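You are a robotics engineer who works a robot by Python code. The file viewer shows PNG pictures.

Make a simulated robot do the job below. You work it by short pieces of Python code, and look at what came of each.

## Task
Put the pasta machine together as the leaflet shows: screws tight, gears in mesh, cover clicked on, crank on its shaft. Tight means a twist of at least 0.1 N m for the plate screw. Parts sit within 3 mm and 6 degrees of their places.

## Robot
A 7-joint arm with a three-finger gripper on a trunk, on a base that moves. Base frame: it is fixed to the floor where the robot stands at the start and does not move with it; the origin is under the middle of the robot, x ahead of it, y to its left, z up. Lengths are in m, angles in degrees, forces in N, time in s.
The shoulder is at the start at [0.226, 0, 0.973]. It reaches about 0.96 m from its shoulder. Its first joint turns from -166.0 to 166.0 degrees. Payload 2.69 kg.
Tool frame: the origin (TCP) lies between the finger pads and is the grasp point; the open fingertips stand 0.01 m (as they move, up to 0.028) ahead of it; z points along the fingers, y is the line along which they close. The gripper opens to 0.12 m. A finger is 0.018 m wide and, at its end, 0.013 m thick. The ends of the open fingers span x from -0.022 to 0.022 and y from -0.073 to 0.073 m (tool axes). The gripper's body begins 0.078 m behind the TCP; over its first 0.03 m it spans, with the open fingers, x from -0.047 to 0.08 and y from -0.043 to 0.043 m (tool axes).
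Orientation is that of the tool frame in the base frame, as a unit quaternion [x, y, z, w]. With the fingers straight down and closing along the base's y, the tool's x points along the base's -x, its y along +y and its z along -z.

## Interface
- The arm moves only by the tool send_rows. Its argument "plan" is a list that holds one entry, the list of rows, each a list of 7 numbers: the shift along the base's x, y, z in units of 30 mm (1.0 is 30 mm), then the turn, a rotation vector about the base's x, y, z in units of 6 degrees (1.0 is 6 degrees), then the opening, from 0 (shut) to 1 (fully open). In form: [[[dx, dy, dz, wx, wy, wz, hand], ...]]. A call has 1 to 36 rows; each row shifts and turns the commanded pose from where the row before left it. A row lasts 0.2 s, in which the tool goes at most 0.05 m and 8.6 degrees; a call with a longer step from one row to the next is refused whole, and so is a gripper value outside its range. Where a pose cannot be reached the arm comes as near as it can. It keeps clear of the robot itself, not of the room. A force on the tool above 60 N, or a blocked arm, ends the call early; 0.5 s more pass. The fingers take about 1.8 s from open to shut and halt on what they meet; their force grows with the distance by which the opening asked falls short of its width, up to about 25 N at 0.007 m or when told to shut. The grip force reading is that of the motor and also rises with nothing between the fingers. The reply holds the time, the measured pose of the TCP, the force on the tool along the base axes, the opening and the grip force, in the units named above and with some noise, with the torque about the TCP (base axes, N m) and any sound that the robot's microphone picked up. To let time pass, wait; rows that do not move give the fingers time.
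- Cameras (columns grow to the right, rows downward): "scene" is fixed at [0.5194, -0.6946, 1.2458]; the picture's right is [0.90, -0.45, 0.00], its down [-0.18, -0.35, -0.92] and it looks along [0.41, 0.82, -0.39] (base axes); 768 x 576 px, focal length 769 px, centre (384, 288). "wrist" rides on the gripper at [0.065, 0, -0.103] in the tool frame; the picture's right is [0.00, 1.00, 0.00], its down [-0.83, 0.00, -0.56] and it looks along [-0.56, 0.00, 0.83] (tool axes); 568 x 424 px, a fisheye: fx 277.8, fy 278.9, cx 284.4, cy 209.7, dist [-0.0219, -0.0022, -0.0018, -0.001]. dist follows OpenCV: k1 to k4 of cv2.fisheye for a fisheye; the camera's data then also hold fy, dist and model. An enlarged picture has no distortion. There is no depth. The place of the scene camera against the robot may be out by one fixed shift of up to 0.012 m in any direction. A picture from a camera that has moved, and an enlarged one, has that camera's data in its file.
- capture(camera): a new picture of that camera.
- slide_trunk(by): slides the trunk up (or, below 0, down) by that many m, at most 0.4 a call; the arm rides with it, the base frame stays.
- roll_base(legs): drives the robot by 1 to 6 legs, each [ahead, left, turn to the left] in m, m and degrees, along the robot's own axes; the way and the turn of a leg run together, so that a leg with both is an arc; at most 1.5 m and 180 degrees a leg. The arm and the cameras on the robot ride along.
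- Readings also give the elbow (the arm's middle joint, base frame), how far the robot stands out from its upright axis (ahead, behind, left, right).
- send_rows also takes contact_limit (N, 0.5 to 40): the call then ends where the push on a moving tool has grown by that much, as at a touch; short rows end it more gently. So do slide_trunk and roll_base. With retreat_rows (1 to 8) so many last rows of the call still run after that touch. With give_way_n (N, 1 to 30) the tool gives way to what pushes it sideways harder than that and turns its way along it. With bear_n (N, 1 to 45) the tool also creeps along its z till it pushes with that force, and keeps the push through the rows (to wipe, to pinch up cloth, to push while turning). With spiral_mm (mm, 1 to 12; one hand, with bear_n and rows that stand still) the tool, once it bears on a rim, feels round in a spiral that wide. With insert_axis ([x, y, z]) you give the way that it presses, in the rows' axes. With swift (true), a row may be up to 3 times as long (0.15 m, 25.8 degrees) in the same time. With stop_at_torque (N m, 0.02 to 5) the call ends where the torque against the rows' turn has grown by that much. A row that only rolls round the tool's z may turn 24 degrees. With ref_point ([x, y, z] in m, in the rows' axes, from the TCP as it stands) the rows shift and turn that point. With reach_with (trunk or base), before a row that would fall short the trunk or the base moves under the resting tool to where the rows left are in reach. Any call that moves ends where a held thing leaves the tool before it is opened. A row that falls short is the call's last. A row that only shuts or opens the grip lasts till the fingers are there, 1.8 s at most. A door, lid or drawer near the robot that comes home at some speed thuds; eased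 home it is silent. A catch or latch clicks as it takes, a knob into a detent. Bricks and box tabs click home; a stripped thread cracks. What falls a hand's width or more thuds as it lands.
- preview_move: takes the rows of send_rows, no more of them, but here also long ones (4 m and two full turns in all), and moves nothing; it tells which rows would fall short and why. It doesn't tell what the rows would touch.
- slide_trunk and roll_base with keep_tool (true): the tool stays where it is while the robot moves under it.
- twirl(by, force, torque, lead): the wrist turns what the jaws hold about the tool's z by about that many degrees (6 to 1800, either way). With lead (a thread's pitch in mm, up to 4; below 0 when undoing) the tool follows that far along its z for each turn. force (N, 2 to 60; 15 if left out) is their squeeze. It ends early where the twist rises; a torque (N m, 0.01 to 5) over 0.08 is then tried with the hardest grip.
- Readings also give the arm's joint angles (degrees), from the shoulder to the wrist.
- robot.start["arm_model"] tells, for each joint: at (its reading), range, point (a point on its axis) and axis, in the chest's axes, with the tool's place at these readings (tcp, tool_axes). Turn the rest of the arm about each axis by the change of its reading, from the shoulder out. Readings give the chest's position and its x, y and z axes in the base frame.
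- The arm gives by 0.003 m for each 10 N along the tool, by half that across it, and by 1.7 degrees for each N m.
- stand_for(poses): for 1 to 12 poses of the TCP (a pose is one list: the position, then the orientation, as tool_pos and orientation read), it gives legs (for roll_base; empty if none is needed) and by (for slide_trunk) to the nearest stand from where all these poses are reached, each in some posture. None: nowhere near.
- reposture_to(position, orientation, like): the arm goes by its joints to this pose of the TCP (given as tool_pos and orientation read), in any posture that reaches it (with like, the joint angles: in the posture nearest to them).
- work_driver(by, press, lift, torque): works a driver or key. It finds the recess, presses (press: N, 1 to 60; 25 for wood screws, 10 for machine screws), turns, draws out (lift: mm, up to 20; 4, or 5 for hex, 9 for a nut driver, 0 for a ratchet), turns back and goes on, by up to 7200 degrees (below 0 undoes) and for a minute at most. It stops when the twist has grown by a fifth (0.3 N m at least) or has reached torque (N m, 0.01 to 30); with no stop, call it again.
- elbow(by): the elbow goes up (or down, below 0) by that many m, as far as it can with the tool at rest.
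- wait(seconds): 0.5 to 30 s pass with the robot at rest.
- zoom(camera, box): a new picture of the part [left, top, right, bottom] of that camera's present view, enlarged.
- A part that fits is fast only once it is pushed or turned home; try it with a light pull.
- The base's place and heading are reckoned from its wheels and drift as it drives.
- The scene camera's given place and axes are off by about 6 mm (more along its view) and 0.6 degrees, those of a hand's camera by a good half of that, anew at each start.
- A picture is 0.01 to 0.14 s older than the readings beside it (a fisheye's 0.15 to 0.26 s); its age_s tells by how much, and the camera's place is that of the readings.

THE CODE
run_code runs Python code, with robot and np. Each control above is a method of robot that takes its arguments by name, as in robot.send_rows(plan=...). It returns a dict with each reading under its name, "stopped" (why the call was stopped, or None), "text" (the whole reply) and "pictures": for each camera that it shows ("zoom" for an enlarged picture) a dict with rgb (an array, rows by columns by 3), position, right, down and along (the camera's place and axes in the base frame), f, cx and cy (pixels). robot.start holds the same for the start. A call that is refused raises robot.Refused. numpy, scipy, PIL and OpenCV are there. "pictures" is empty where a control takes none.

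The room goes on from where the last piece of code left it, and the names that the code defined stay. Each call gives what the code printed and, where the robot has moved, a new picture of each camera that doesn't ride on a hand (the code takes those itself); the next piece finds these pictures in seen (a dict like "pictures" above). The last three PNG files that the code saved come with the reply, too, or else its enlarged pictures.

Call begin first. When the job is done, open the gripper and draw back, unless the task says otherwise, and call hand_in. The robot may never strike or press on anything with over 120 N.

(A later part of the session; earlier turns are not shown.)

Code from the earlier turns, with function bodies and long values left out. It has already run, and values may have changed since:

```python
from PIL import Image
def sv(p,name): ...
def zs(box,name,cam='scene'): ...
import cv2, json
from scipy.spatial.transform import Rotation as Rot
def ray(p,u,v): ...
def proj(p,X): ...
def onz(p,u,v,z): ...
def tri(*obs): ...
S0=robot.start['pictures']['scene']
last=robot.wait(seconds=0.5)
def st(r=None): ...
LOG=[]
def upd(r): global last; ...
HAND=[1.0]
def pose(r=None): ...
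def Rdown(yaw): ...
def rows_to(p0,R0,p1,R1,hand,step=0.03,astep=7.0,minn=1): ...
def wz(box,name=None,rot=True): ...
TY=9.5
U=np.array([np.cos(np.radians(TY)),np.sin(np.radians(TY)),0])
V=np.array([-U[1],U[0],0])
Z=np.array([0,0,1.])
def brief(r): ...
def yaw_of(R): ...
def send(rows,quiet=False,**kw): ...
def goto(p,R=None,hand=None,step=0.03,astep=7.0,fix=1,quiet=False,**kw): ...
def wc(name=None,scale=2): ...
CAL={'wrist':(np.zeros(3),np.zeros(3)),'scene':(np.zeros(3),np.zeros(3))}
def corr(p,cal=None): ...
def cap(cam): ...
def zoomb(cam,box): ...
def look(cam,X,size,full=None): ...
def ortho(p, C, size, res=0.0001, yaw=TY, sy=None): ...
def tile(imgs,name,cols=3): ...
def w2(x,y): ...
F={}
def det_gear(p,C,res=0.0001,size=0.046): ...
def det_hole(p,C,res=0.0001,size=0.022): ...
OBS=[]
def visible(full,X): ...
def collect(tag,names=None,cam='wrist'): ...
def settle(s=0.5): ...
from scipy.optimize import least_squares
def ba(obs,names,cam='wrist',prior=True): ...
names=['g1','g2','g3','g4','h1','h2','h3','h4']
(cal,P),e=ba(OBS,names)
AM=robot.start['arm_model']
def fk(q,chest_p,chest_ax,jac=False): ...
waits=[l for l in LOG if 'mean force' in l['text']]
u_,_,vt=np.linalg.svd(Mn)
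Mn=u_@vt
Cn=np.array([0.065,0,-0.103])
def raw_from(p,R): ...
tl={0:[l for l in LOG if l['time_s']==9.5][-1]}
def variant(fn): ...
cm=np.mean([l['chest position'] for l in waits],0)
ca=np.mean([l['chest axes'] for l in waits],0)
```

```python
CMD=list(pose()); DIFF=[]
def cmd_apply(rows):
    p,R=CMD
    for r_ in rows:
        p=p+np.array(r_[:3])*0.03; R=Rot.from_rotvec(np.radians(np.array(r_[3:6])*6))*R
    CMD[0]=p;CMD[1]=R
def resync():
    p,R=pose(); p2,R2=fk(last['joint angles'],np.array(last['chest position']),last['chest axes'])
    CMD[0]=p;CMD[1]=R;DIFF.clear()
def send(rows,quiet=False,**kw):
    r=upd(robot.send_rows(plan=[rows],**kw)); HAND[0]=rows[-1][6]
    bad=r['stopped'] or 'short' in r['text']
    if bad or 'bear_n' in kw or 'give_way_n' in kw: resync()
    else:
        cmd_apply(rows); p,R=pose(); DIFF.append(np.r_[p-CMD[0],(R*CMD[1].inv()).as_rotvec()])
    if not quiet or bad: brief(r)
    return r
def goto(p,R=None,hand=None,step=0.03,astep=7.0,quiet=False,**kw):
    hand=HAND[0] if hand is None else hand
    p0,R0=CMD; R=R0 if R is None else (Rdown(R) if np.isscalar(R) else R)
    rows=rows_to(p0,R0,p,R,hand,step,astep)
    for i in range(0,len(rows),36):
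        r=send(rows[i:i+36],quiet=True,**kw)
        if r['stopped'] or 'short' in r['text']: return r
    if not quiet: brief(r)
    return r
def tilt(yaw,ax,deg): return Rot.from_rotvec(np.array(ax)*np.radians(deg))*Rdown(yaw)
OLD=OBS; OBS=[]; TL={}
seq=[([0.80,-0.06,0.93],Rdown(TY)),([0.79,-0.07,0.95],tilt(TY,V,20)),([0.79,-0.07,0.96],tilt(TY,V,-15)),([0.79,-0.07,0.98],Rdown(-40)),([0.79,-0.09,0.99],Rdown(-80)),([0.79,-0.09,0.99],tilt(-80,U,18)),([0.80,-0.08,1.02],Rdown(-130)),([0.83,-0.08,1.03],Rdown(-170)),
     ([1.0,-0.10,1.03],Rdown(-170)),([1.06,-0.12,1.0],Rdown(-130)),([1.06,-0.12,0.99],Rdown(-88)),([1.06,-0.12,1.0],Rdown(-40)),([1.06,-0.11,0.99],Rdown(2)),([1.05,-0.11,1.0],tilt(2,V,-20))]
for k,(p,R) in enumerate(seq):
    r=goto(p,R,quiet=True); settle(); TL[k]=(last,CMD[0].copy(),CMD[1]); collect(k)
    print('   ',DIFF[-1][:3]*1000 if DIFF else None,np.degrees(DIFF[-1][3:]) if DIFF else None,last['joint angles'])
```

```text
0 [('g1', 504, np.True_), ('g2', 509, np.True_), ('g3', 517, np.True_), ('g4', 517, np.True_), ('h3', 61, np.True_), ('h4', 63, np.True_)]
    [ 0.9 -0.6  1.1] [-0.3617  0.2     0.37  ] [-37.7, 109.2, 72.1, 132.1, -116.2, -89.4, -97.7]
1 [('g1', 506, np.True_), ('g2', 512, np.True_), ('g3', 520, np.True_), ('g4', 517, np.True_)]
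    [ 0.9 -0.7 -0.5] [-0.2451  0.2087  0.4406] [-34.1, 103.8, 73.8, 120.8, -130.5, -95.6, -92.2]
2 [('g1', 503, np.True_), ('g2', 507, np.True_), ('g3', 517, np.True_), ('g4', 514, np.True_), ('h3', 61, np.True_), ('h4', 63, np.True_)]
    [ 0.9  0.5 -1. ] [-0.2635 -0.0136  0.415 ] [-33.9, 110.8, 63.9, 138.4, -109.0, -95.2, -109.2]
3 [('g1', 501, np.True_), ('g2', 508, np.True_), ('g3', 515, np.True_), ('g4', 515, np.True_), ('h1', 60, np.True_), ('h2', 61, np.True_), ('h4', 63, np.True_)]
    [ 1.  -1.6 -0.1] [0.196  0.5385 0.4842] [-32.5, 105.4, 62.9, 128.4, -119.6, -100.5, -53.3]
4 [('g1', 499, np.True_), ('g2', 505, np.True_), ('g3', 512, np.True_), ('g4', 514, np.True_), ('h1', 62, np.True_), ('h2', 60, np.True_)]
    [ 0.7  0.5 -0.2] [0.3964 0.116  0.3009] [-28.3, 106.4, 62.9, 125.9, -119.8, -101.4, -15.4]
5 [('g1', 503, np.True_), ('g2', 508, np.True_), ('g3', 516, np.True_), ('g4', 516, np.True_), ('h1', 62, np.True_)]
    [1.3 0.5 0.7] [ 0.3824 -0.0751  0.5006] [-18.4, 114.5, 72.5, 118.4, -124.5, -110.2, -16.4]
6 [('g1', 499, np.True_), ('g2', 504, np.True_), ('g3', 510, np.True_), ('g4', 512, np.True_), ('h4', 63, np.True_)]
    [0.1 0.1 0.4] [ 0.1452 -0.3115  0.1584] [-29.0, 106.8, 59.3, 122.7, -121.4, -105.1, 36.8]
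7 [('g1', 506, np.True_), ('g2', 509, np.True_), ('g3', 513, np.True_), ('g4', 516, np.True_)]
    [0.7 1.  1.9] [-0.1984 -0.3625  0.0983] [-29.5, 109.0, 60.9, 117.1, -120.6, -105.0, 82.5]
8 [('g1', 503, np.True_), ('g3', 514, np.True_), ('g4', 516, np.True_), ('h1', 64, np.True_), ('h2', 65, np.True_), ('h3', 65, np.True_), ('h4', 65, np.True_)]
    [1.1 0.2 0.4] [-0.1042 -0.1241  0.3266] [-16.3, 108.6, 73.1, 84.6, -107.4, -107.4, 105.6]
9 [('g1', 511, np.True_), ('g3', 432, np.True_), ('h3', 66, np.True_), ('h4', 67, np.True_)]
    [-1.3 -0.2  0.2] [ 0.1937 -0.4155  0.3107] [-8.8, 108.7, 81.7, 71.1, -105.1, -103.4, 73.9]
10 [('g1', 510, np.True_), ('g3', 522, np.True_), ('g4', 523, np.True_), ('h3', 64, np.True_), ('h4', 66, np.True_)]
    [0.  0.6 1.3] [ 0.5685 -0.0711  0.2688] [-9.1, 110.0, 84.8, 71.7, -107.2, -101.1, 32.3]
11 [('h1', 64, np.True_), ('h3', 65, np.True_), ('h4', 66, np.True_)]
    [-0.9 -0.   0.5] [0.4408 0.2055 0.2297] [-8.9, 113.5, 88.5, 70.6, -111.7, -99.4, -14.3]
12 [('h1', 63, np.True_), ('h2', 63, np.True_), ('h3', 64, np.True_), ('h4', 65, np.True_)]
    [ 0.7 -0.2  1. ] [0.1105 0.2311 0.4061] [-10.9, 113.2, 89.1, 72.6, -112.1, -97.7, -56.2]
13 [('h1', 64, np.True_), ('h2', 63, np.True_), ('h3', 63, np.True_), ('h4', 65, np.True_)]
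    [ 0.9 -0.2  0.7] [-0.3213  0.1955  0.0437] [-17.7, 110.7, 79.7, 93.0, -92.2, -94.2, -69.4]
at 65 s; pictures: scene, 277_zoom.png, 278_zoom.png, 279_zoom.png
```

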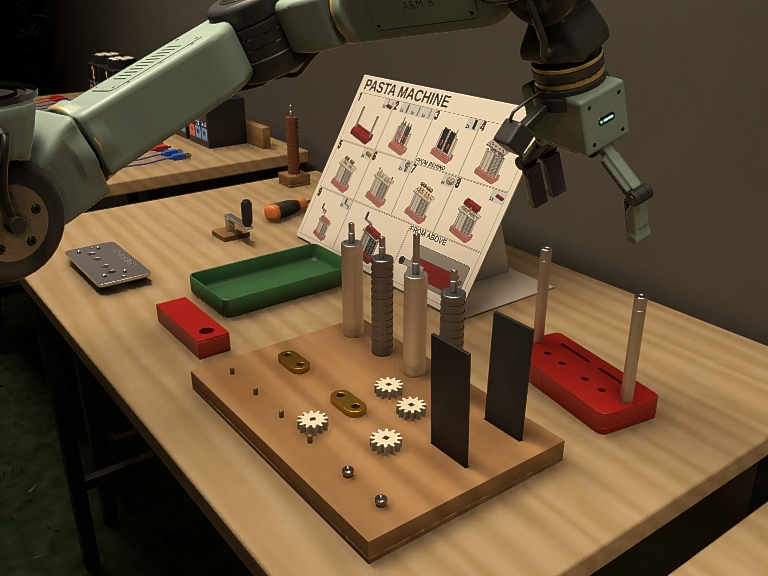

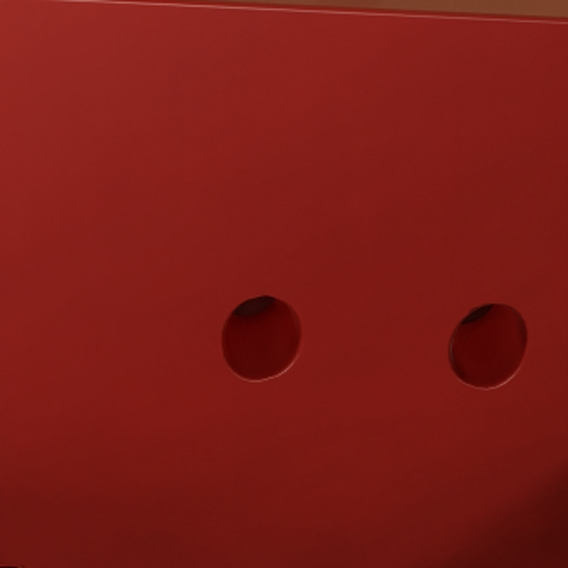

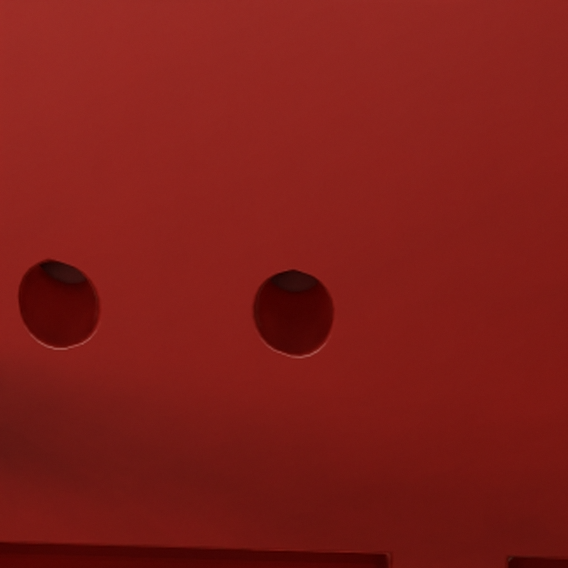

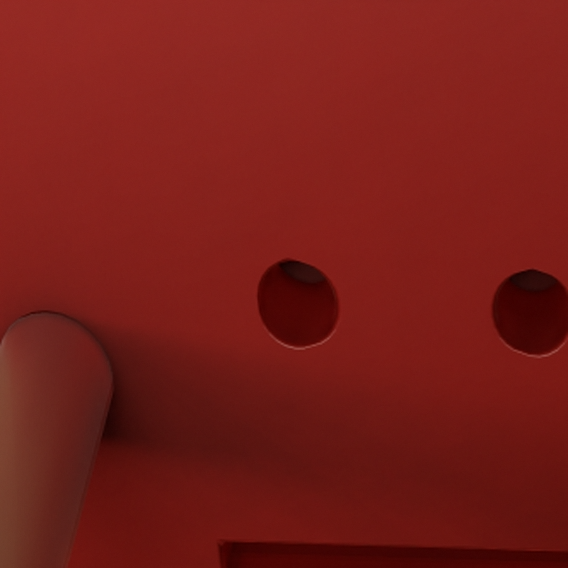

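```python
dp=np.mean([pose(TL[k][0])[0]-TL[k][1] for k in TL],0)
dr=np.array([(TL[k][2].inv()*pose(TL[k][0])[1]).as_rotvec() for k in TL]); print(np.degrees(dr).round(2)); dr=dr.mean(0)
print(dp*1000,np.degrees(dr))
cm=np.mean([l['chest position'] for l in LOG[2:]],0);ca=np.mean([l['chest axes'] for l in LOG[2:]],0)
def variant(fn,show=False):
    ob=[]
    for t,n,q,uv in OBS:
        if (t,n) in[(9,'g3')]: continue
        q=dict(q); 
        if fn: q['raw']=raw_from(*fn(t))
        ob.append((t,n,q,uv))
    (cal,P),e=ba(ob,names); print('rms',np.sqrt((e**2).sum(1).mean()),cal[0]*1000,np.degrees(cal[1]),P['g1'],P['h1'],P['h4'])
    if show:
        for t in TL: print(t,[(o[1],float(round(np.linalg.norm(ee),2))) for o,ee in zip(ob,e) if o[0]==t])
        for n in names: print(n,P[n])
    return cal,P
variant(None);variant(lambda t:pose(TL[t][0]));variant(lambda t:fk(TL[t][0]['joint angles'],cm,ca));
cal,P=variant(lambda t:(TL[t][1]+dp,TL[t][2]*Rot.from_rotvec(dr)),True)
for t in TL:
    p,R=fk(TL[t][0]['joint angles'],cm,ca); print(t,(p-TL[t][1]-dp)*1000,np.degrees((R*(TL[t][2]*Rot.from_rotvec(dr)).inv()).as_rotvec()))
Image.new('RGB',(8,8)).save('n.png')
```

```text
[[ 0.32  0.26 -0.37]
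 [ 0.35  0.13 -0.34]
 [ 0.14  0.14 -0.47]
 [ 0.2   0.54 -0.48]
 [ 0.03  0.57 -0.39]
 [-0.05  0.28 -0.53]
 [-0.04  0.36 -0.31]
 [-0.15  0.45 -0.33]
 [-0.16  0.56 -0.33]
 [-0.15  0.31 -0.16]
 [-0.25  0.56 -0.11]
 [-0.1   0.4  -0.12]
 [-0.12  0.23 -0.29]
 [ 0.13  0.33 -0.34]]
[ 0.5857 -0.0786  0.4   ] [ 0.0103  0.3658 -0.3262]
rms 0.7842245407745834 [-3.2373  1.4528  1.6041] [0.3534 0.4069 0.0059] [ 0.8561 -0.0469  0.8147] [ 1.0616 -0.0541  0.8062] [ 1.0623 -0.1469  0.806 ]
rms 0.7245293441300394 [-3.1399 -0.4086  1.169 ] [-0.1219  0.5682 -0.2056] [ 0.8563 -0.0464  0.8151] [ 1.0618 -0.0541  0.8072] [ 1.0621 -0.1468  0.8074]
rms 0.4926335304084049 [-3.0784  1.4098  2.7312] [ 0.3804  0.4943 -0.238 ] [ 0.8559 -0.0469  0.8137] [ 1.0615 -0.0543  0.8053] [ 1.0621 -0.1475  0.8039]
rms 0.6509303982336129 [-3.8869  0.3729  1.4018] [ 0.1339  0.6205 -0.1009] [ 0.856  -0.0463  0.8146] [ 1.0609 -0.0545  0.8082] [ 1.062  -0.147   0.8056]
0 [('g1', 0.42), ('g2', 0.34), ('g3', 0.54), ('g4', 0.47), ('h3', 0.31), ('h4', 0.96)]
1 [('g1', 0.52), ('g2', 0.48), ('g3', 0.66), ('g4', 0.85)]
2 [('g1', 0.6), ('g2', 0.2), ('g3', 0.47), ('g4', 0.54), ('h3', 0.3), ('h4', 0.73)]
3 [('g1', 0.25), ('g2', 0.5), ('g3', 0.32), ('g4', 0.3), ('h1', 0.29), ('h2', 0.23), ('h4', 1.39)]
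4 [('g1', 0.67), ('g2', 0.95), ('g3', 0.85), ('g4', 0.72), ('h1', 0.47), ('h2', 0.6)]
5 [('g1', 0.19), ('g2', 0.28), ('g3', 0.25), ('g4', 0.18), ('h1', 0.44)]
6 [('g1', 0.63), ('g2', 0.33), ('g3', 0.74), ('g4', 0.64), ('h4', 1.24)]
7 [('g1', 0.39), ('g2', 0.33), ('g3', 0.68), ('g4', 0.58)]
8 [('g1', 0.54), ('g3', 0.83), ('g4', 0.66), ('h1', 0.82), ('h2', 0.68), ('h3', 0.77), ('h4', 0.84)]
9 [('g1', 0.18), ('h3', 0.45), ('h4', 0.46)]
10 [('g1', 0.9), ('g3', 0.85), ('g4', 1.2), ('h3', 0.22), ('h4', 0.18)]
11 [('h1', 0.6), ('h3', 1.06), ('h4', 1.0)]
12 [('h1', 0.68), ('h2', 0.91), ('h3', 0.67), ('h4', 0.78)]
13 [('h1', 0.77), ('h2', 0.42), ('h3', 0.84), ('h4', 0.64)]
g1 [ 0.856  -0.0463  0.8146]
g2 [ 0.8588 -0.0929  0.813 ]
g3 [ 0.8088 -0.1337  0.8138]
g4 [ 0.7581 -0.0723  0.8139]
h1 [ 1.0609 -0.0545  0.8082]
h2 [ 1.0609 -0.081   0.8085]
h3 [ 1.0618 -0.1201  0.805 ]
h4 [ 1.062  -0.147   0.8056]
0 [-0.3527 -0.8224 -0.9929] [-0.2404 -0.1872  0.0043]
1 [-0.099  -0.8564 -1.458 ] [-0.3969 -0.2648  0.0216]
2 [ 0.0483 -0.4421 -1.3556] [-0.0702 -0.0653  0.0663]
3 [ 0.0207 -0.2804 -0.6736] [-0.0342  0.0335  0.09  ]
4 [ 0.3937 -0.2424 -1.2471] [0.1968 0.0822 0.0905]
5 [ 0.6643 -0.7354  0.7103] [-0.0354 -0.0644  0.1279]
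6 [-0.612  -0.6689 -2.2216] [ 0.0185 -0.0242 -0.1048]
7 [0.0749 0.3464 1.7575] [-0.1808 -0.175   0.0128]
8 [ 0.1363 -0.515   1.109 ] [-0.182  -0.1426 -0.1744]
9 [-0.7261 -0.5468  0.0598] [-0.1679 -0.0995 -0.1409]
10 [-0.2959 -0.3639  1.1425] [ 0.0976 -0.2536 -0.2359]
11 [-1.1671 -0.1259 -0.0519] [ 0.2638 -0.1474 -0.2273]
12 [-0.405   0.0437 -0.468 ] [ 0.0873 -0.2132  0.0161]
13 [-0.6024  0.0131 -0.235 ] [-0.1405 -0.004  -0.0926]
at 65 s; pictures: n.png
```

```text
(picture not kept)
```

```python
def tool_from_raw(raw):
    M=np.stack([raw['right'],raw['down'],raw['along']],1)
    R=Rot.from_matrix(M@Mn.T); return raw['position']-R.apply(Cn),R
rawc={t:[o for o in OBS if o[0]==t][0][2]['raw'] for t in TL}
# constant offset between reported camera and nominal mount
offs=[]
for t in TL:
    p,R=fk(TL[t][0]['joint angles'],cm,ca); pc,Rc=tool_from_raw(rawc[t])
    offs.append(np.r_[R.inv().apply(rawc[t]['position']-p),(R.inv()*Rc).as_rotvec()])
offs=np.array(offs); print((offs[:,:3]*1000).round(2),np.degrees(offs[:,3:]).round(2)); om=offs.mean(0)
def tool_from_cam(raw):
    _,Rc=tool_from_raw(raw); R=Rc*Rot.from_rotvec(om[3:]).inv(); return raw['position']-R.apply(om[:3]),R
def blend(t,wp,wr):
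    S=[fk(TL[t][0]['joint angles'],cm,ca),pose(TL[t][0]),tool_from_cam(rawc[t]),(TL[t][1]+dp,TL[t][2]*Rot.from_rotvec(dr))]
    p=sum(w*s[0] for w,s in zip(wp,S))/sum(wp); R=Rot.concatenate([s[1] for s in S]).mean(weights=wr)
    return p,R
for wp,wr in [((1,0,0,0),(1,0,0,0)),((1,1,1,0),(1,1,1,0)),((1,1,1,1),(1,1,1,1)),((2,1,1,0),(1,0,0,0)),((2,1,1,2),(1,1,1,0)),((0,0,0,1),(1,1,1,0)),((1,0,0,1),(1,1,1,0)),((2,1,1,0),(1,1,1,0))]:
    print(wp,wr);variant(lambda t:blend(t,wp,wr))
Image.new('RGB',(8,8)).save('n.png')
```

```text
[[  64.74    0.9  -103.95]
 [  65.75   -1.14 -103.74]
 [  64.26   -0.06 -103.53]
 [  64.4    -0.56 -102.96]
 [  65.23   -0.17 -103.  ]
 [  64.48   -1.   -102.21]
 [  65.65   -0.55 -103.97]
 [  65.55    0.02 -101.87]
 [  64.57   -1.03 -102.46]
 [  65.85    0.22 -102.9 ]
 [  65.01    0.2  -102.25]
 [  64.11    1.27 -104.08]
 [  64.41   -0.02 -102.8 ]
 [  64.27   -0.18 -101.45]] [[ 0.01 -0.07 -0.4 ]
 [-0.02 -0.08 -0.27]
 [ 0.09 -0.14 -0.27]
 [-0.05 -0.02 -0.34]
 [ 0.03 -0.11 -0.28]
 [ 0.   -0.04 -0.24]
 [-0.05 -0.01 -0.25]
 [-0.08 -0.14 -0.16]
 [-0.09 -0.07 -0.44]
 [ 0.01 -0.1  -0.25]
 [ 0.1   0.06 -0.36]
 [ 0.02  0.02 -0.37]
 [-0.12  0.02 -0.1 ]
 [ 0.03 -0.03 -0.31]]
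(1, 0, 0, 0) (1, 0, 0, 0)
rms 0.49263353045049557 [-3.0784  1.4098  2.7312] [ 0.3804  0.4943 -0.238 ] [ 0.8559 -0.0469  0.8137] [ 1.0615 -0.0543  0.8053] [ 1.0621 -0.1475  0.8039]
(1, 1, 1, 0) (1, 1, 1, 0)
rms 0.4420468639160234 [-3.38    0.7745  1.8617] [ 0.1748  0.5709 -0.2103] [ 0.8561 -0.0467  0.8144] [ 1.0616 -0.0542  0.8064] [ 1.0621 -0.1471  0.8058]
(1, 1, 1, 1) (1, 1, 1, 1)
rms 0.35387659184147346 [-3.3725  0.6143  1.7646] [ 0.1593  0.5621 -0.1867] [ 0.8561 -0.0466  0.8144] [ 1.0614 -0.0543  0.8068] [ 1.0621 -0.1471  0.8057]
(2, 1, 1, 0) (1, 0, 0, 0)
rms 0.49367096059416027 [-3.1149  1.0732  2.2404] [ 0.2819  0.5263 -0.2411] [ 0.8561 -0.0467  0.814 ] [ 1.0616 -0.0542  0.8059] [ 1.0622 -0.1472  0.8049]
(2, 1, 1, 2) (1, 1, 1, 0)
rms 0.3230829495368714 [-3.2611  0.7846  1.9687] [ 0.1963  0.5373 -0.2138] [ 0.8561 -0.0467  0.8142] [ 1.0616 -0.0542  0.8062] [ 1.0622 -0.1471  0.8056]
(0, 0, 0, 1) (1, 1, 1, 0)
rms 0.3032925559999742 [-3.0442  0.619   1.8229] [ 0.1759  0.4891 -0.2205] [ 0.8563 -0.0464  0.814 ] [ 1.0618 -0.054   0.806 ] [ 1.0624 -0.1469  0.806 ]
(1, 0, 0, 1) (1, 1, 1, 0)
rms 0.2820960067519989 [-3.2397  0.8924  2.1887] [ 0.2399  0.517  -0.2096] [ 0.8561 -0.0467  0.814 ] [ 1.0615 -0.0542  0.8061] [ 1.0622 -0.1472  0.8052]
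(2, 1, 1, 0) (1, 1, 1, 0)
rms 0.42370658552420754 [-3.3949  0.8713  2.0079] [ 0.2035  0.5645 -0.2071] [ 0.856  -0.0468  0.8143] [ 1.0615 -0.0543  0.8063] [ 1.0621 -0.1472  0.8055]
at 65 s; pictures: n.png
```

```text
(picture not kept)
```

```python
calW,P=variant(lambda t:blend(t,(1,0.3,0.3,2),(1,1,1,0)),False); F.update(P); CAL['wrist']=calW
CMD[0]=CMD[0]+dp; CMD[1]=CMD[1]*Rot.from_rotvec(dr); NS=[14]
CH=[cm.copy(),ca.copy()]
def meas(r=None):
    r=r or last
    a=fk(r['joint angles'],CH[0],CH[1]); b=pose(r)
    if np.linalg.norm(np.array(r['chest position'])-CH[0])>0.005:
        a=fk(r['joint angles'],np.array(r['chest position']),r['chest axes'])
    return 0.6*a[0]+0.4*b[0],Rot.concatenate([a[1],b[1]]).mean()
def resync():
    CMD[0],CMD[1]=meas(); NS[0]=1
def send(rows,quiet=False,**kw):
    r=upd(robot.send_rows(plan=[rows],**kw)); HAND[0]=rows[-1][6]
    bad=r['stopped'] or 'short' in r['text']
    if bad or 'bear_n' in kw or 'give_way_n' in kw: resync()
    else:
        p_old=CMD[0].copy();R_old=CMD[1]; cmd_apply(rows)
        moved=np.linalg.norm(CMD[0]-p_old)>0.015 or (CMD[1]*R_old.inv()).magnitude()>0.15
        p,R=meas()
        if np.linalg.norm(p-CMD[0])>0.003: print('!! off cmd by',(p-CMD[0])*1000)
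        if moved and np.linalg.norm(r['force'])<5:
            NS[0]=min(NS[0]+1,25); CMD[0]=CMD[0]+(p-CMD[0])/NS[0]
            CMD[1]=CMD[1]*Rot.from_rotvec((CMD[1].inv()*R).as_rotvec()/NS[0])
    if not quiet or bad: brief(r)
    return r
def est(raw=None):
    p,R=meas(); w=min(0.6,0.15*(NS[0]-1))
    if np.linalg.norm(p-CMD[0])>0.002: w=0
    if raw is not None:
        pc,Rc=tool_from_cam(raw); p=0.75*p+0.25*pc; R=Rot.concatenate([R,Rc]).mean(weights=[2,1])
    return w*CMD[0]+(1-w)*p,R
def fin(p,cam):
    p['cam']=cam
    if cam=='wrist':
        rep={k:np.array(p[k],float) for k in('position','right','down','along')}
        p['tool']=est(rep); p['raw']=raw_from(*p['tool'])
    else: p['tool']=est()
    return corr(p)
def cap(cam): return fin(robot.capture(camera=cam)['pictures'][cam],cam)
def zoomb(cam,box): return fin(robot.zoom(camera=cam,box=[float(b) for b in box])['pictures']['zoom'],cam)
for n in names: print(n,F[n])
goto([1.06,-0.10,1.0],0.4); settle()
Wf=cap('wrist'); C=np.array([1.07,-0.1005,0.806])
p=look('wrist',C,0.2,Wf); img,back=ortho(p,C,0.2,0.0002,yaw=0,sy=0.12); Image.fromarray(img).save('z1.png')
ims=[]
for y in(-0.026,-0.175):
    X=np.array([1.068,y,0.93]); p=look('wrist',X,0.04,Wf); ims.append(ortho(p,X,0.03,0.00006,yaw=0)[0])
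tile(ims,'z2.png')
```

```text
rms 0.27662166032544466 [-3.1916  0.758   1.9837] [ 0.2     0.5188 -0.216 ] [ 0.8561 -0.0466  0.8141] [ 1.0617 -0.0542  0.8061] [ 1.0622 -0.1471  0.8056]
g1 [ 0.8561 -0.0466  0.8141]
g2 [ 0.8589 -0.0931  0.8134]
g3 [ 0.8092 -0.134   0.8137]
g4 [ 0.7585 -0.0727  0.8136]
h1 [ 1.0617 -0.0542  0.8061]
h2 [ 1.0618 -0.081   0.8059]
h3 [ 1.0621 -0.1202  0.8057]
h4 [ 1.0622 -0.1471  0.8056]
t 65.5 pos [ 1.0593 -0.0995  0.9992] yaw -0.0 F [-0.6, -0.7, 1.0] T [0.02, -0.01, 0.0] w 0.1198 ff 0.0 |
at 66 s; pictures: scene, z1.png, z2.png
```

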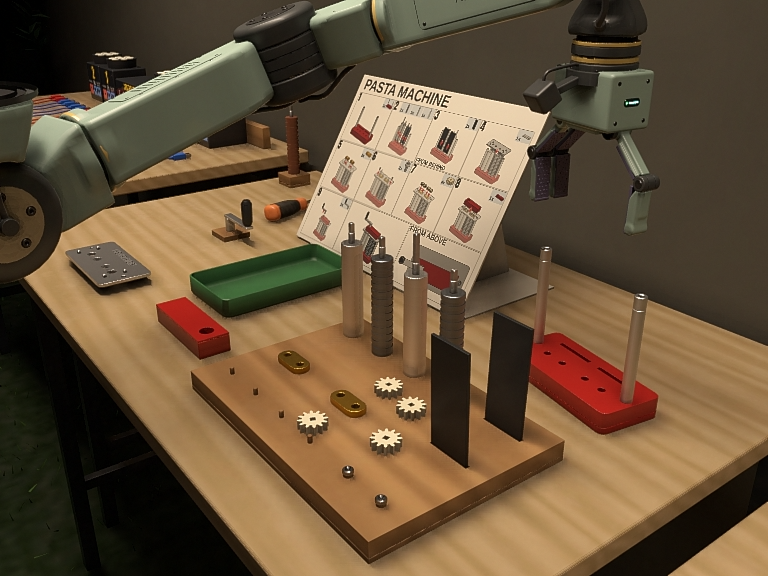

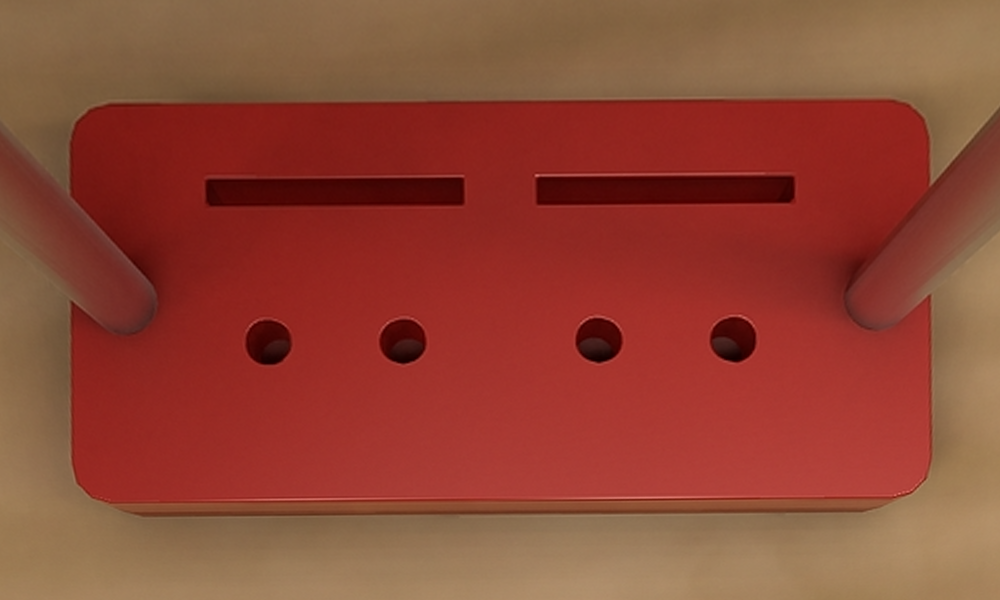

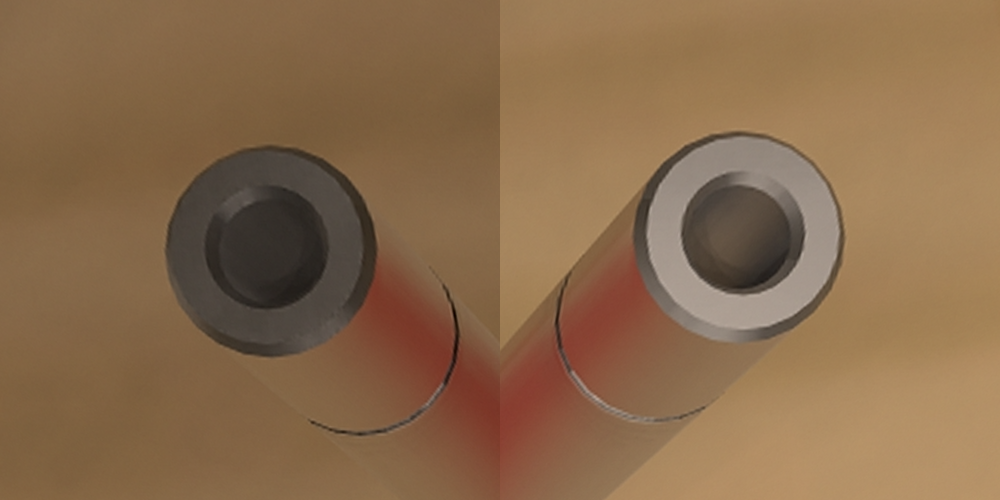

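```python
Wp=[look('wrist',np.array([1.068,y,0.93]),0.04,Wf) for y in(-0.026,-0.175)]
o1=ortho(Wp[0],np.array([1.068,-0.026,0.93]),0.03,0.00006,yaw=0)[1](267,247); o2=ortho(Wp[1],np.array([1.068,-0.175,0.93]),0.03,0.00006,yaw=0)[1](243,232)
goto([1.06,-0.10,1.06],0.4); settle()
SO=[]
def fit_scene():
    def res(x):
        o=[]
        for X,q,uv in SO:
            c=corr(q,(x[:3],x[3:6])); o_,d=ray(c,*uv); e=X-o_; e=e-d*(e@d); o+=list(e*1000)
        return np.r_[o,x[:3]/0.012*0.3,x[3:6]/0.012*0.3]
    s=least_squares(res,np.zeros(6),x_scale=1e-3); CAL['scene']=(s.x[:3],s.x[3:])
    print(s.x[:3]*1000,np.degrees(s.x[3:]),np.linalg.norm(s.fun[:-6].reshape(-1,3),axis=1))
for n,s in [('g1',(388.5,384.3)),('g2',(411,404.5)),('g3',(386,437.5)),('g4',(313,419)),('h1',(547,353)),('h4',(601.5,390))]:
    SO.append((F[n],corr(S0),s))
fit_scene()
Sf=cap('scene'); SO=[]; ims=[]
for n in names:
    p=look('scene',F[n],0.05,Sf); d=(det_gear if n[0]=='g' else det_hole)(p,F[n])
    if d is None: print(n,'none'); continue
    print(n,d[1]); ims.append(d[2]); SO.append((F[n],{k:v for k,v in p.items() if k!='rgb'},proj(p,d[0])))
fit_scene(); tile(ims,'z1.png',4)
Sf=cap('scene')
Sp=[look('scene',o,0.04,Sf) for o in(o1,o2)]
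tile([ortho(p,o,0.03,0.00006,yaw=0)[0] for p,o in zip(Sp,(o1,o2))],'z2.png')
```

```text
t 67.2 pos [ 1.0584 -0.1008  1.0606] yaw 0.1 F [0.1, 0.6, 0.3] T [-0.03, -0.01, -0.05] w 0.1198 ff 0.0 | 
[ 6.887   5.0868 16.8811] [-0.0589  0.0915  0.0543] [0.2243 0.5989 0.0375 0.403  0.2411 0.4435]
g1 518.38
g2 520.9100000000001
g3 519.5000000000001
g4 520.1500000000001
h1 63.31
h2 61.660000000000004
h3 62.38000000000001
h4 62.61
[ 8.3298  5.7057 16.9267] [-0.0101 -0.0211  0.0535] [0.1317 0.3668 0.1986 0.0862 0.1046 0.0603 0.0561 0.0619]
at 68 s; pictures: scene, z1.png, z2.png
```

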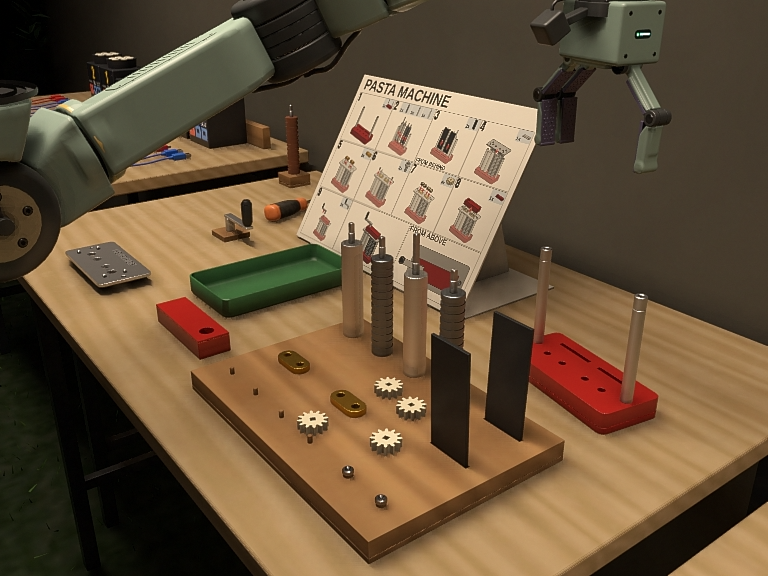

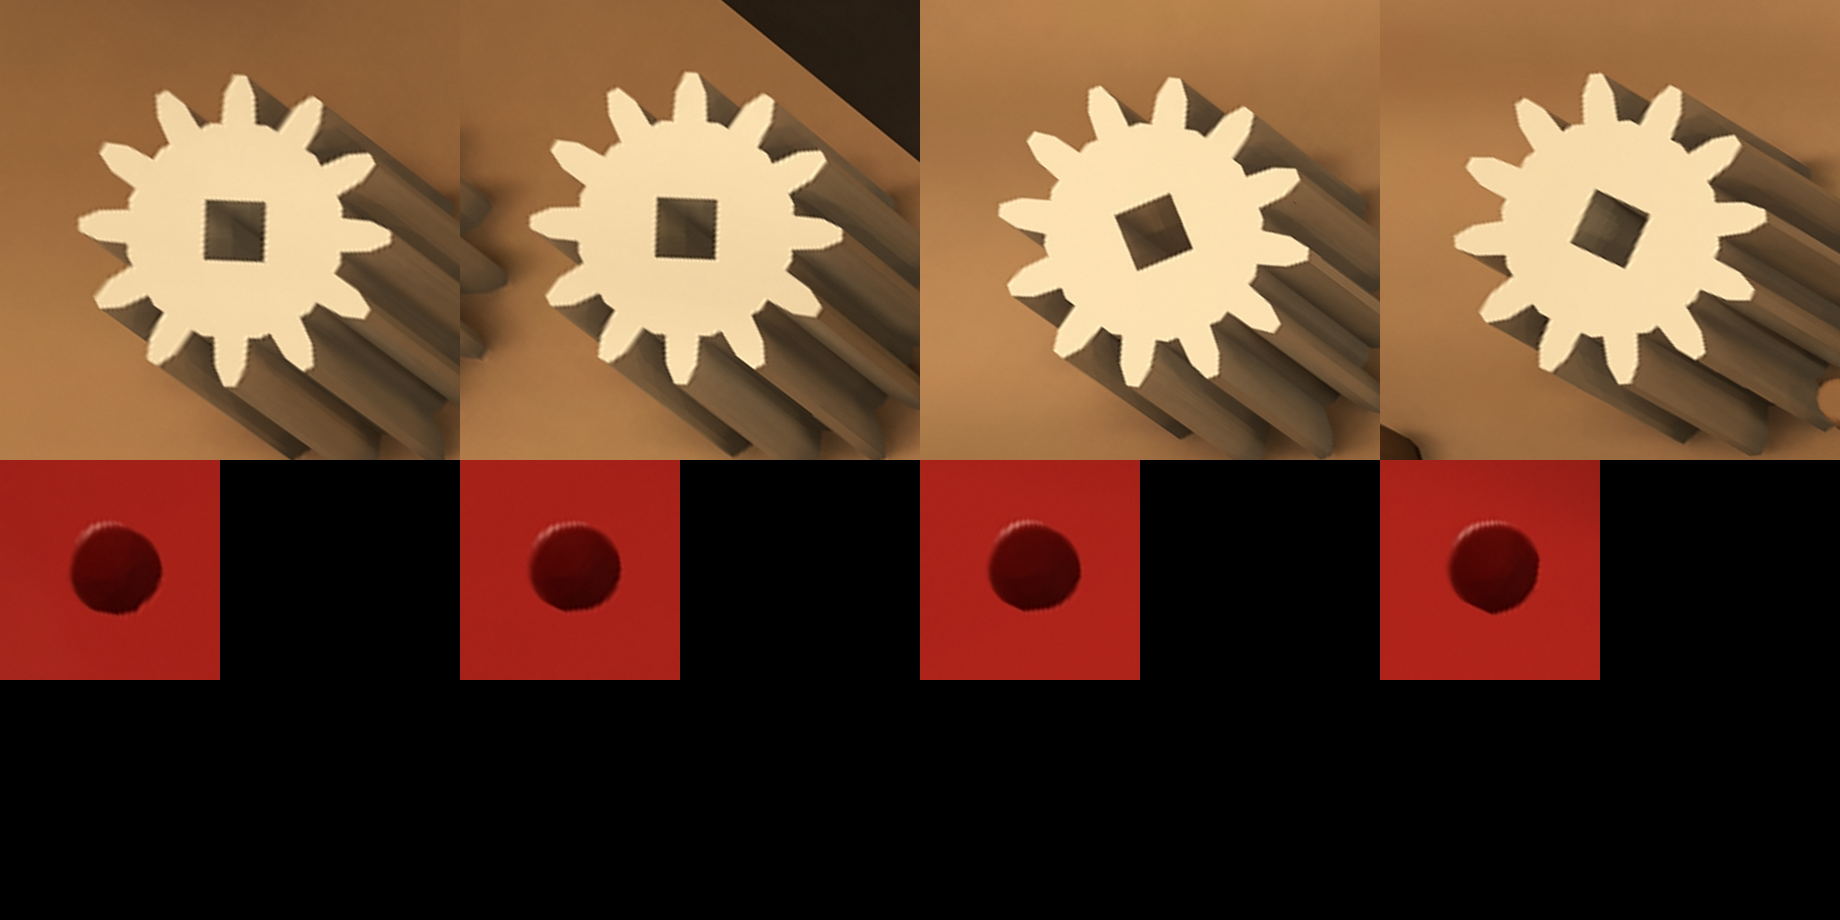

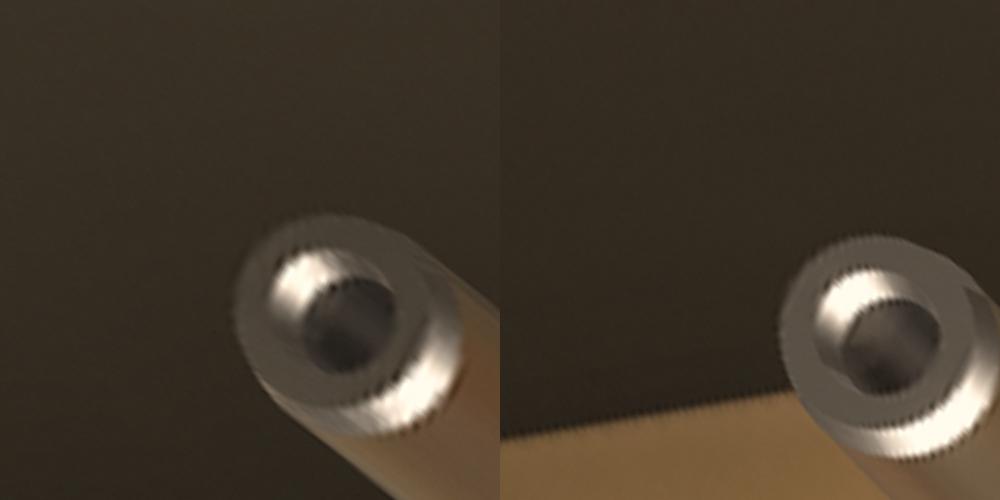

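```python
def pt(p,X): 
    uv=proj(p,X); return (p,uv[0],uv[1])
for k,(o,px) in enumerate(zip((o1,o2),((332,310),(376,331)))):
    b=ortho(Sp[k],o,0.03,0.00006,yaw=0)[1](*px)
    X,e=tri(pt(Wp[k],o),pt(Sp[k],b)); F['p%d'%(k+1)]=X; print(X,e)
Sf=cap('scene')
zb=0.8035
for n,uv in [('rA',(353,333)),('rB',(382.5,352)),('rC',(415,372))]:
    print(n,onz(Sf,*uv,zb))
def sideview(p,C,w,h,res=0.0002,n=None,grid=0.01):
    C=np.asarray(C,float)
    if n is None: n=C-p['position']
    n=np.array([n[0],n[1],0.]);n/=np.linalg.norm(n); r_=np.array([n[1],-n[0],0])
    nn=int(round(w/res));m=int(round(h/res)); jj,ii=np.meshgrid(np.arange(nn),np.arange(m))
    X=C+((jj-(nn-1)/2)*res)[...,None]*r_+(-(ii-(m-1)/2)*res)[...,None]*Z
    uv=proj(p,X)-0.5
    img=cv2.remap(p['rgb'],uv[...,0].astype(np.float32),uv[...,1].astype(np.float32),cv2.INTER_CUBIC)
    if grid:
        for z in np.arange(np.ceil((C[2]-h/2)/grid)*grid,C[2]+h/2,grid):
            i=int(round((m-1)/2-(z-C[2])/res)); cv2.line(img,(0,i),(14,i),(0,255,255),1); cv2.putText(img,'%d'%round(z*1000),(16,i+4),0,0.4,(0,255,255),1)
        cv2.line(img,(nn//2,0),(nn//2,12),(0,255,0),1);cv2.line(img,(nn//2,m-12),(nn//2,m),(0,255,0),1)
    return img,(lambda j,i:C+(j-(nn-1)/2)*res*r_-(i-(m-1)/2)*res*Z)
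goto([0.93,-0.02,1.03],TY); settle(); Wf=cap('wrist'); wc('w.png')
C=np.array([0.905,-0.02,0.945]); p=look('wrist',C,0.26,Wf); img,backR=ortho(p,C,0.26,0.0002,sy=0.08); Image.fromarray(img).save('z1.png')
```

```text
[ 1.0694 -0.0258  0.9272] [0.08, 0.08]
[ 1.0706 -0.1761  0.9263] [0.02, 0.02]
rA [0.8809 0.1015 0.8035]
rB [0.8915 0.0399 0.8035]
rC [ 0.9031 -0.0196  0.8035]
t 69.3 pos [ 0.9291 -0.0212  1.029 ] yaw 9.5 F [-0.5, -0.1, 0.0] T [0.0, 0.04, 0.01] w 0.1198 ff 0.1 |
at 70 s; pictures: scene, w.png, z1.png
```

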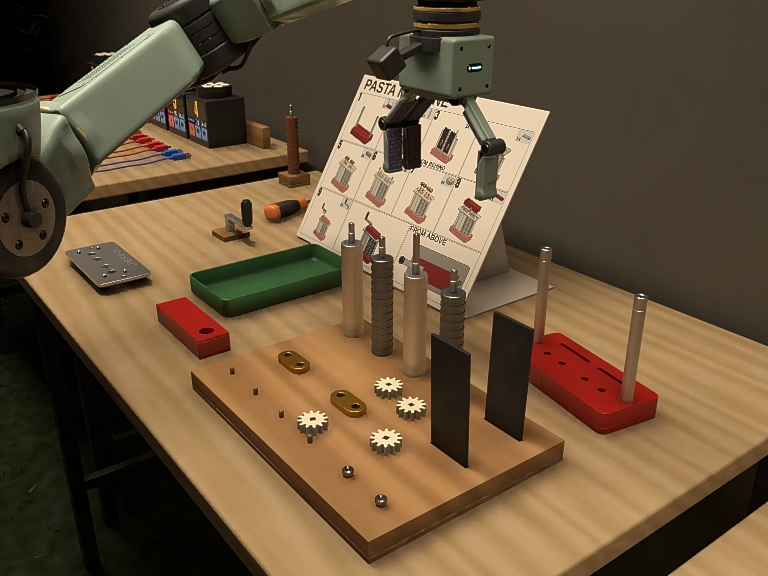

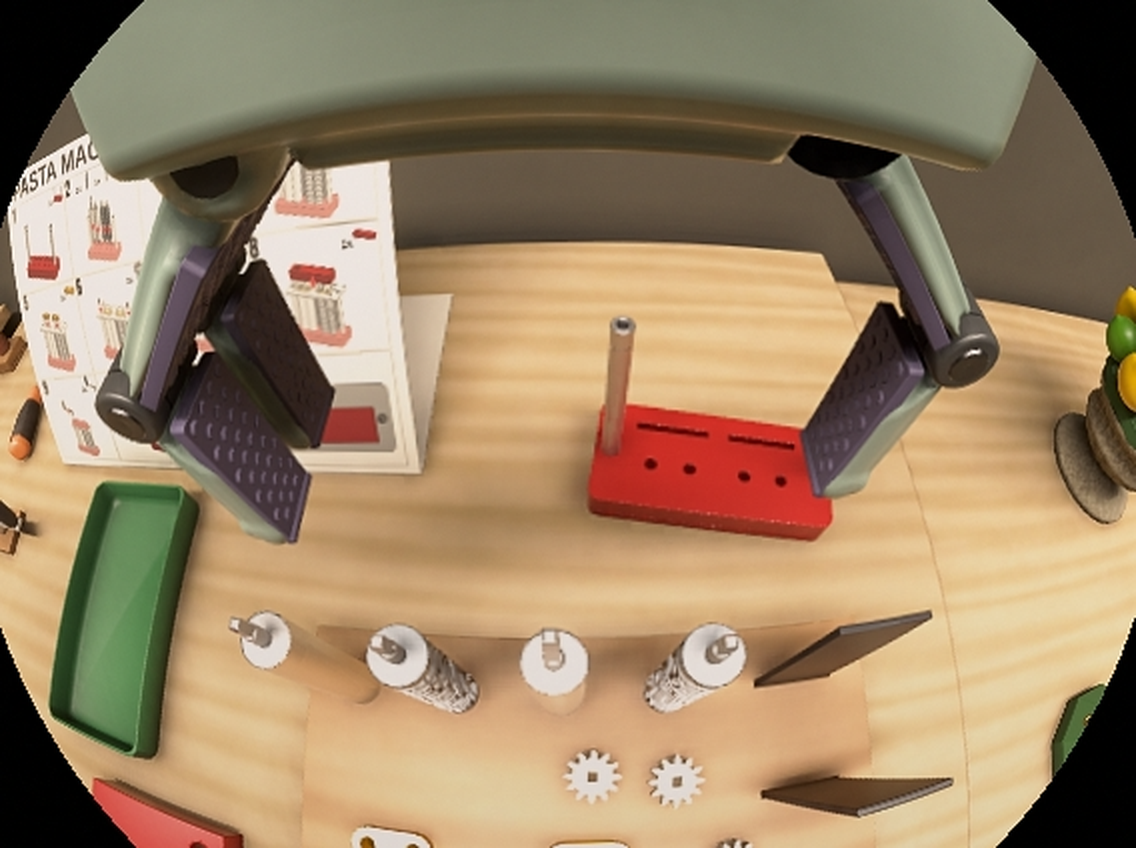

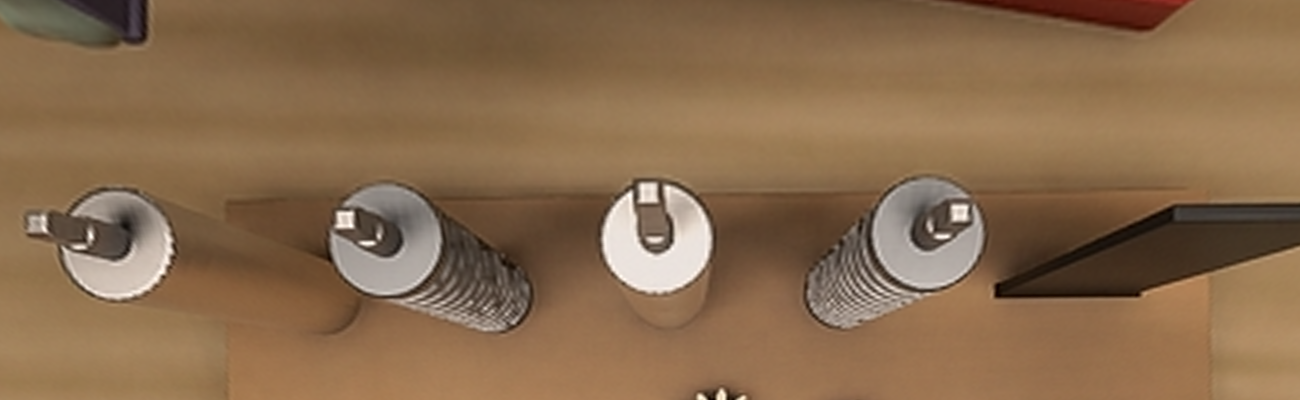

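```python
Sf=cap('scene');RL={}
for n,px,s in [('A',(117,243),(351.5,242)),('B',(386,239),(382.5,257)),('C',(657,237),(416,271)),('D',(930,234),(453,290))]:
    X,e=tri(pt(p,backR(*px)),(Sf,*s)); RL[n]=X; print(n,X,e)
ims=[];ims2=[]
for n in 'ABCD':
    X=RL[n].copy();X[2]=0.935
    q=look('scene',X,0.09,Sf); ims.append(sideview(q,X,0.04,0.08,0.000125,grid=0.005)[0])
    q=look('wrist',RL[n],0.06,Wf); ims2.append(ortho(q,RL[n],0.05,0.000125)[0])
tile(ims,'z1.png',4);tile(ims2,'z2.png',4)
X=RL['C'].copy();X[2]=0.88
q=look('scene',X,0.22,Sf); Image.fromarray(sideview(q,X,0.1,0.2,0.00025)[0]).save('z3.png')
```

```text
A [0.8795 0.0961 0.9258] [0.61, 0.61]
B [0.8907 0.0376 0.9252] [0.04, 0.04]
C [ 0.9008 -0.0217  0.9278] [0.19, 0.19]
D [ 0.9113 -0.0806  0.9265] [0.05, 0.05]
at 70 s; pictures: z1.png, z2.png, z3.png
```

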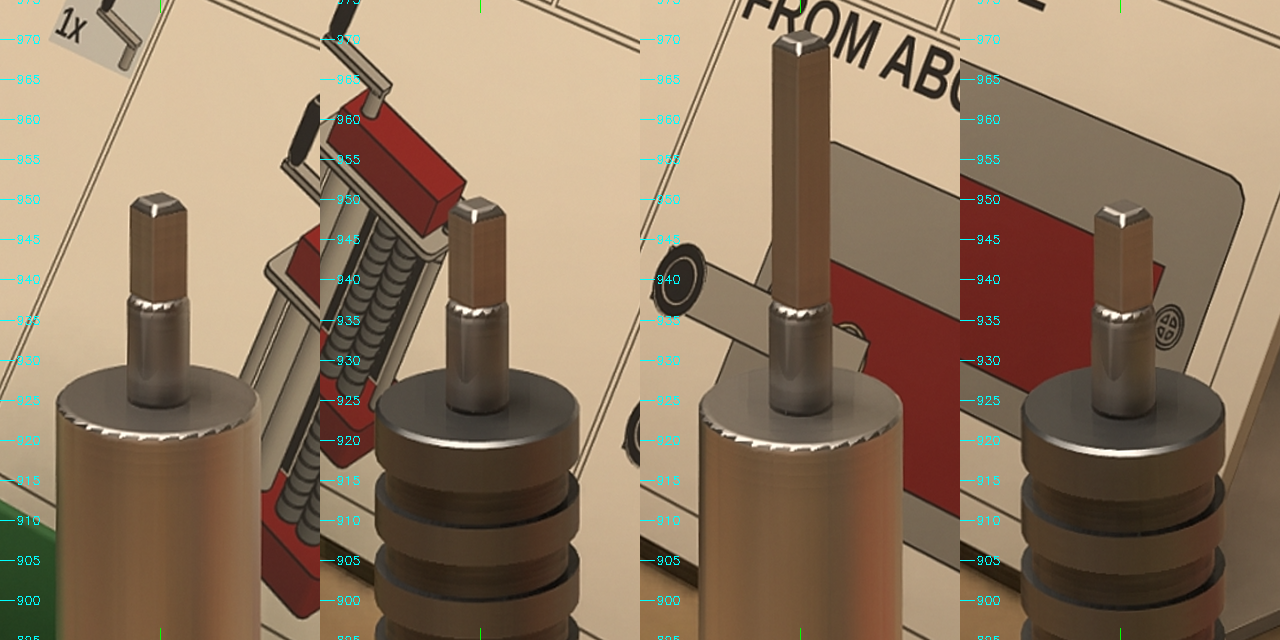

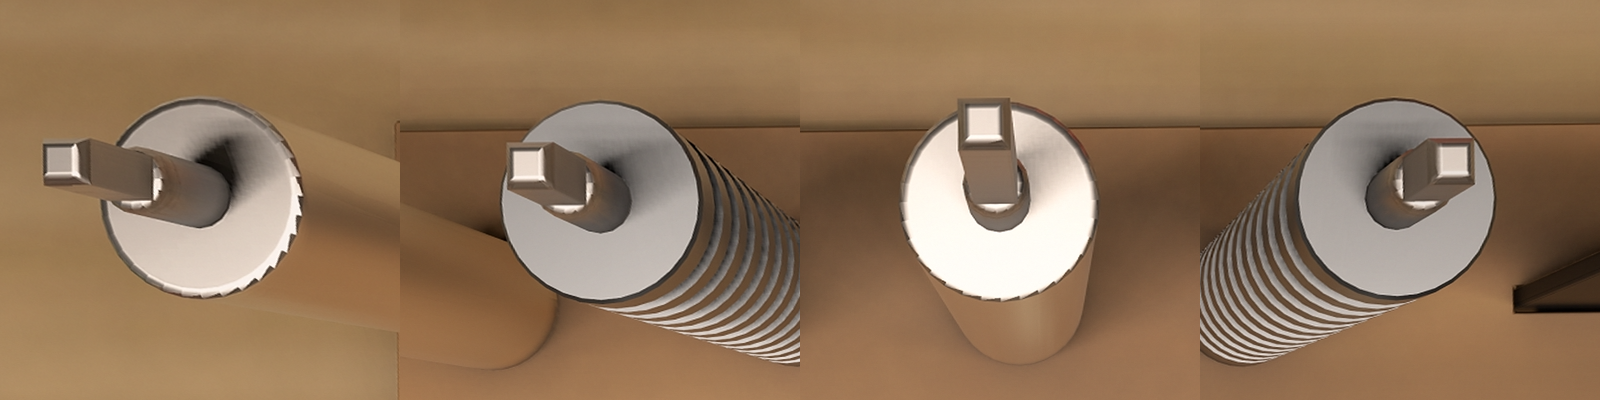

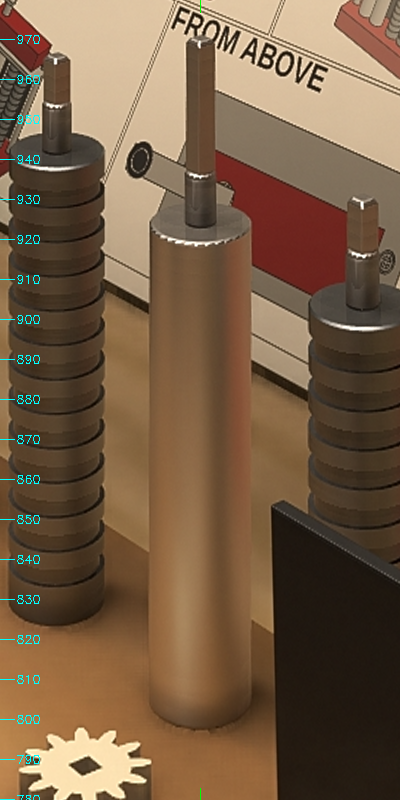

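```python
def grip(w,n=1,quiet=False):
    h=float(np.clip(w/0.12,0,1)); return send([[0,0,0,0,0,0,h]]*n,quiet=quiet)
P0=np.array([0.95,-0.10,1.03]); Sf=cap('scene'); d=P0-Sf['position']; az=np.degrees(np.arctan2(d[1],d[0])); print(az)
goto(P0,az)
ims=[];ims2=[]
for w in (0.08,0.05,0.03,0.01,0.0):
    grip(w,2); settle(); print(last['grip_width'])
    C=est()[0]+[0,0,0.025]
    q=look('scene',C,0.16,Sf); ims.append(sideview(q,C,0.14,0.13,0.0003,n=[np.cos(np.radians(az)),np.sin(np.radians(az))])[0])
    if w in (0.03,0.0): ims2.append(np.array(Image.fromarray(cap('wrist')['rgb']).rotate(180)))
print(est())
tile(ims,'z1.png',3);tile(ims2,'z2.png',2)
```

```text
54.56835588805781
t 71.7 pos [ 0.9494 -0.1003  1.0298] yaw 54.8 F [-0.2, 0.3, 0.2] T [0.0, -0.01, 0.02] w 0.1198 ff 0.0 | 
t 72.9 pos [ 0.9494 -0.1     1.0302] yaw 54.7 F [-0.3, -0.8, 0.9] T [0.0, 0.0, 0.02] w 0.08 ff 0.0 | mean force: [0.15, 0.04, -0.11]
0.08
t 74.4 pos [ 0.9494 -0.1     1.0302] yaw 54.7 F [0.4, 0.0, -0.1] T [0.0, 0.0, -0.04] w 0.0499 ff 0.1 | mean force: [0.13, 0.07, -0.19]
0.0499
t 75.9 pos [ 0.9494 -0.1     1.0302] yaw 54.7 F [-0.6, -0.2, -0.8] T [0.04, -0.04, 0.0] w 0.0301 ff 0.0 | mean force: [-0.23, -0.03, -0.22]
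0.0301
t 77.6 pos [ 0.9494 -0.1     1.0302] yaw 54.7 F [0.2, 0.6, 0.5] T [0.01, 0.02, 0.01] w 0.0098 ff 0.1 | mean force: [-0.15, 0.05, 0.13]
0.0098
t 79.0 pos [ 0.9494 -0.1     1.0302] yaw 54.7 F [-0.7, 0.3, -0.7] T [-0.01, -0.01, -0.03] w 0.0 ff 20.7 | mean force: [0.05, -0.21, -0.16]
0.0
(array([ 0.9499, -0.1   ,  1.03  ]), Rotation.from_matrix(array([[-0.5781, -0.816 , -0.0029],
                            [-0.816 ,  0.578 ,  0.0036],
                            [-0.0012,  0.0044, -1.    ]])))
at 79 s; pictures: scene, z1.png, z2.png
```

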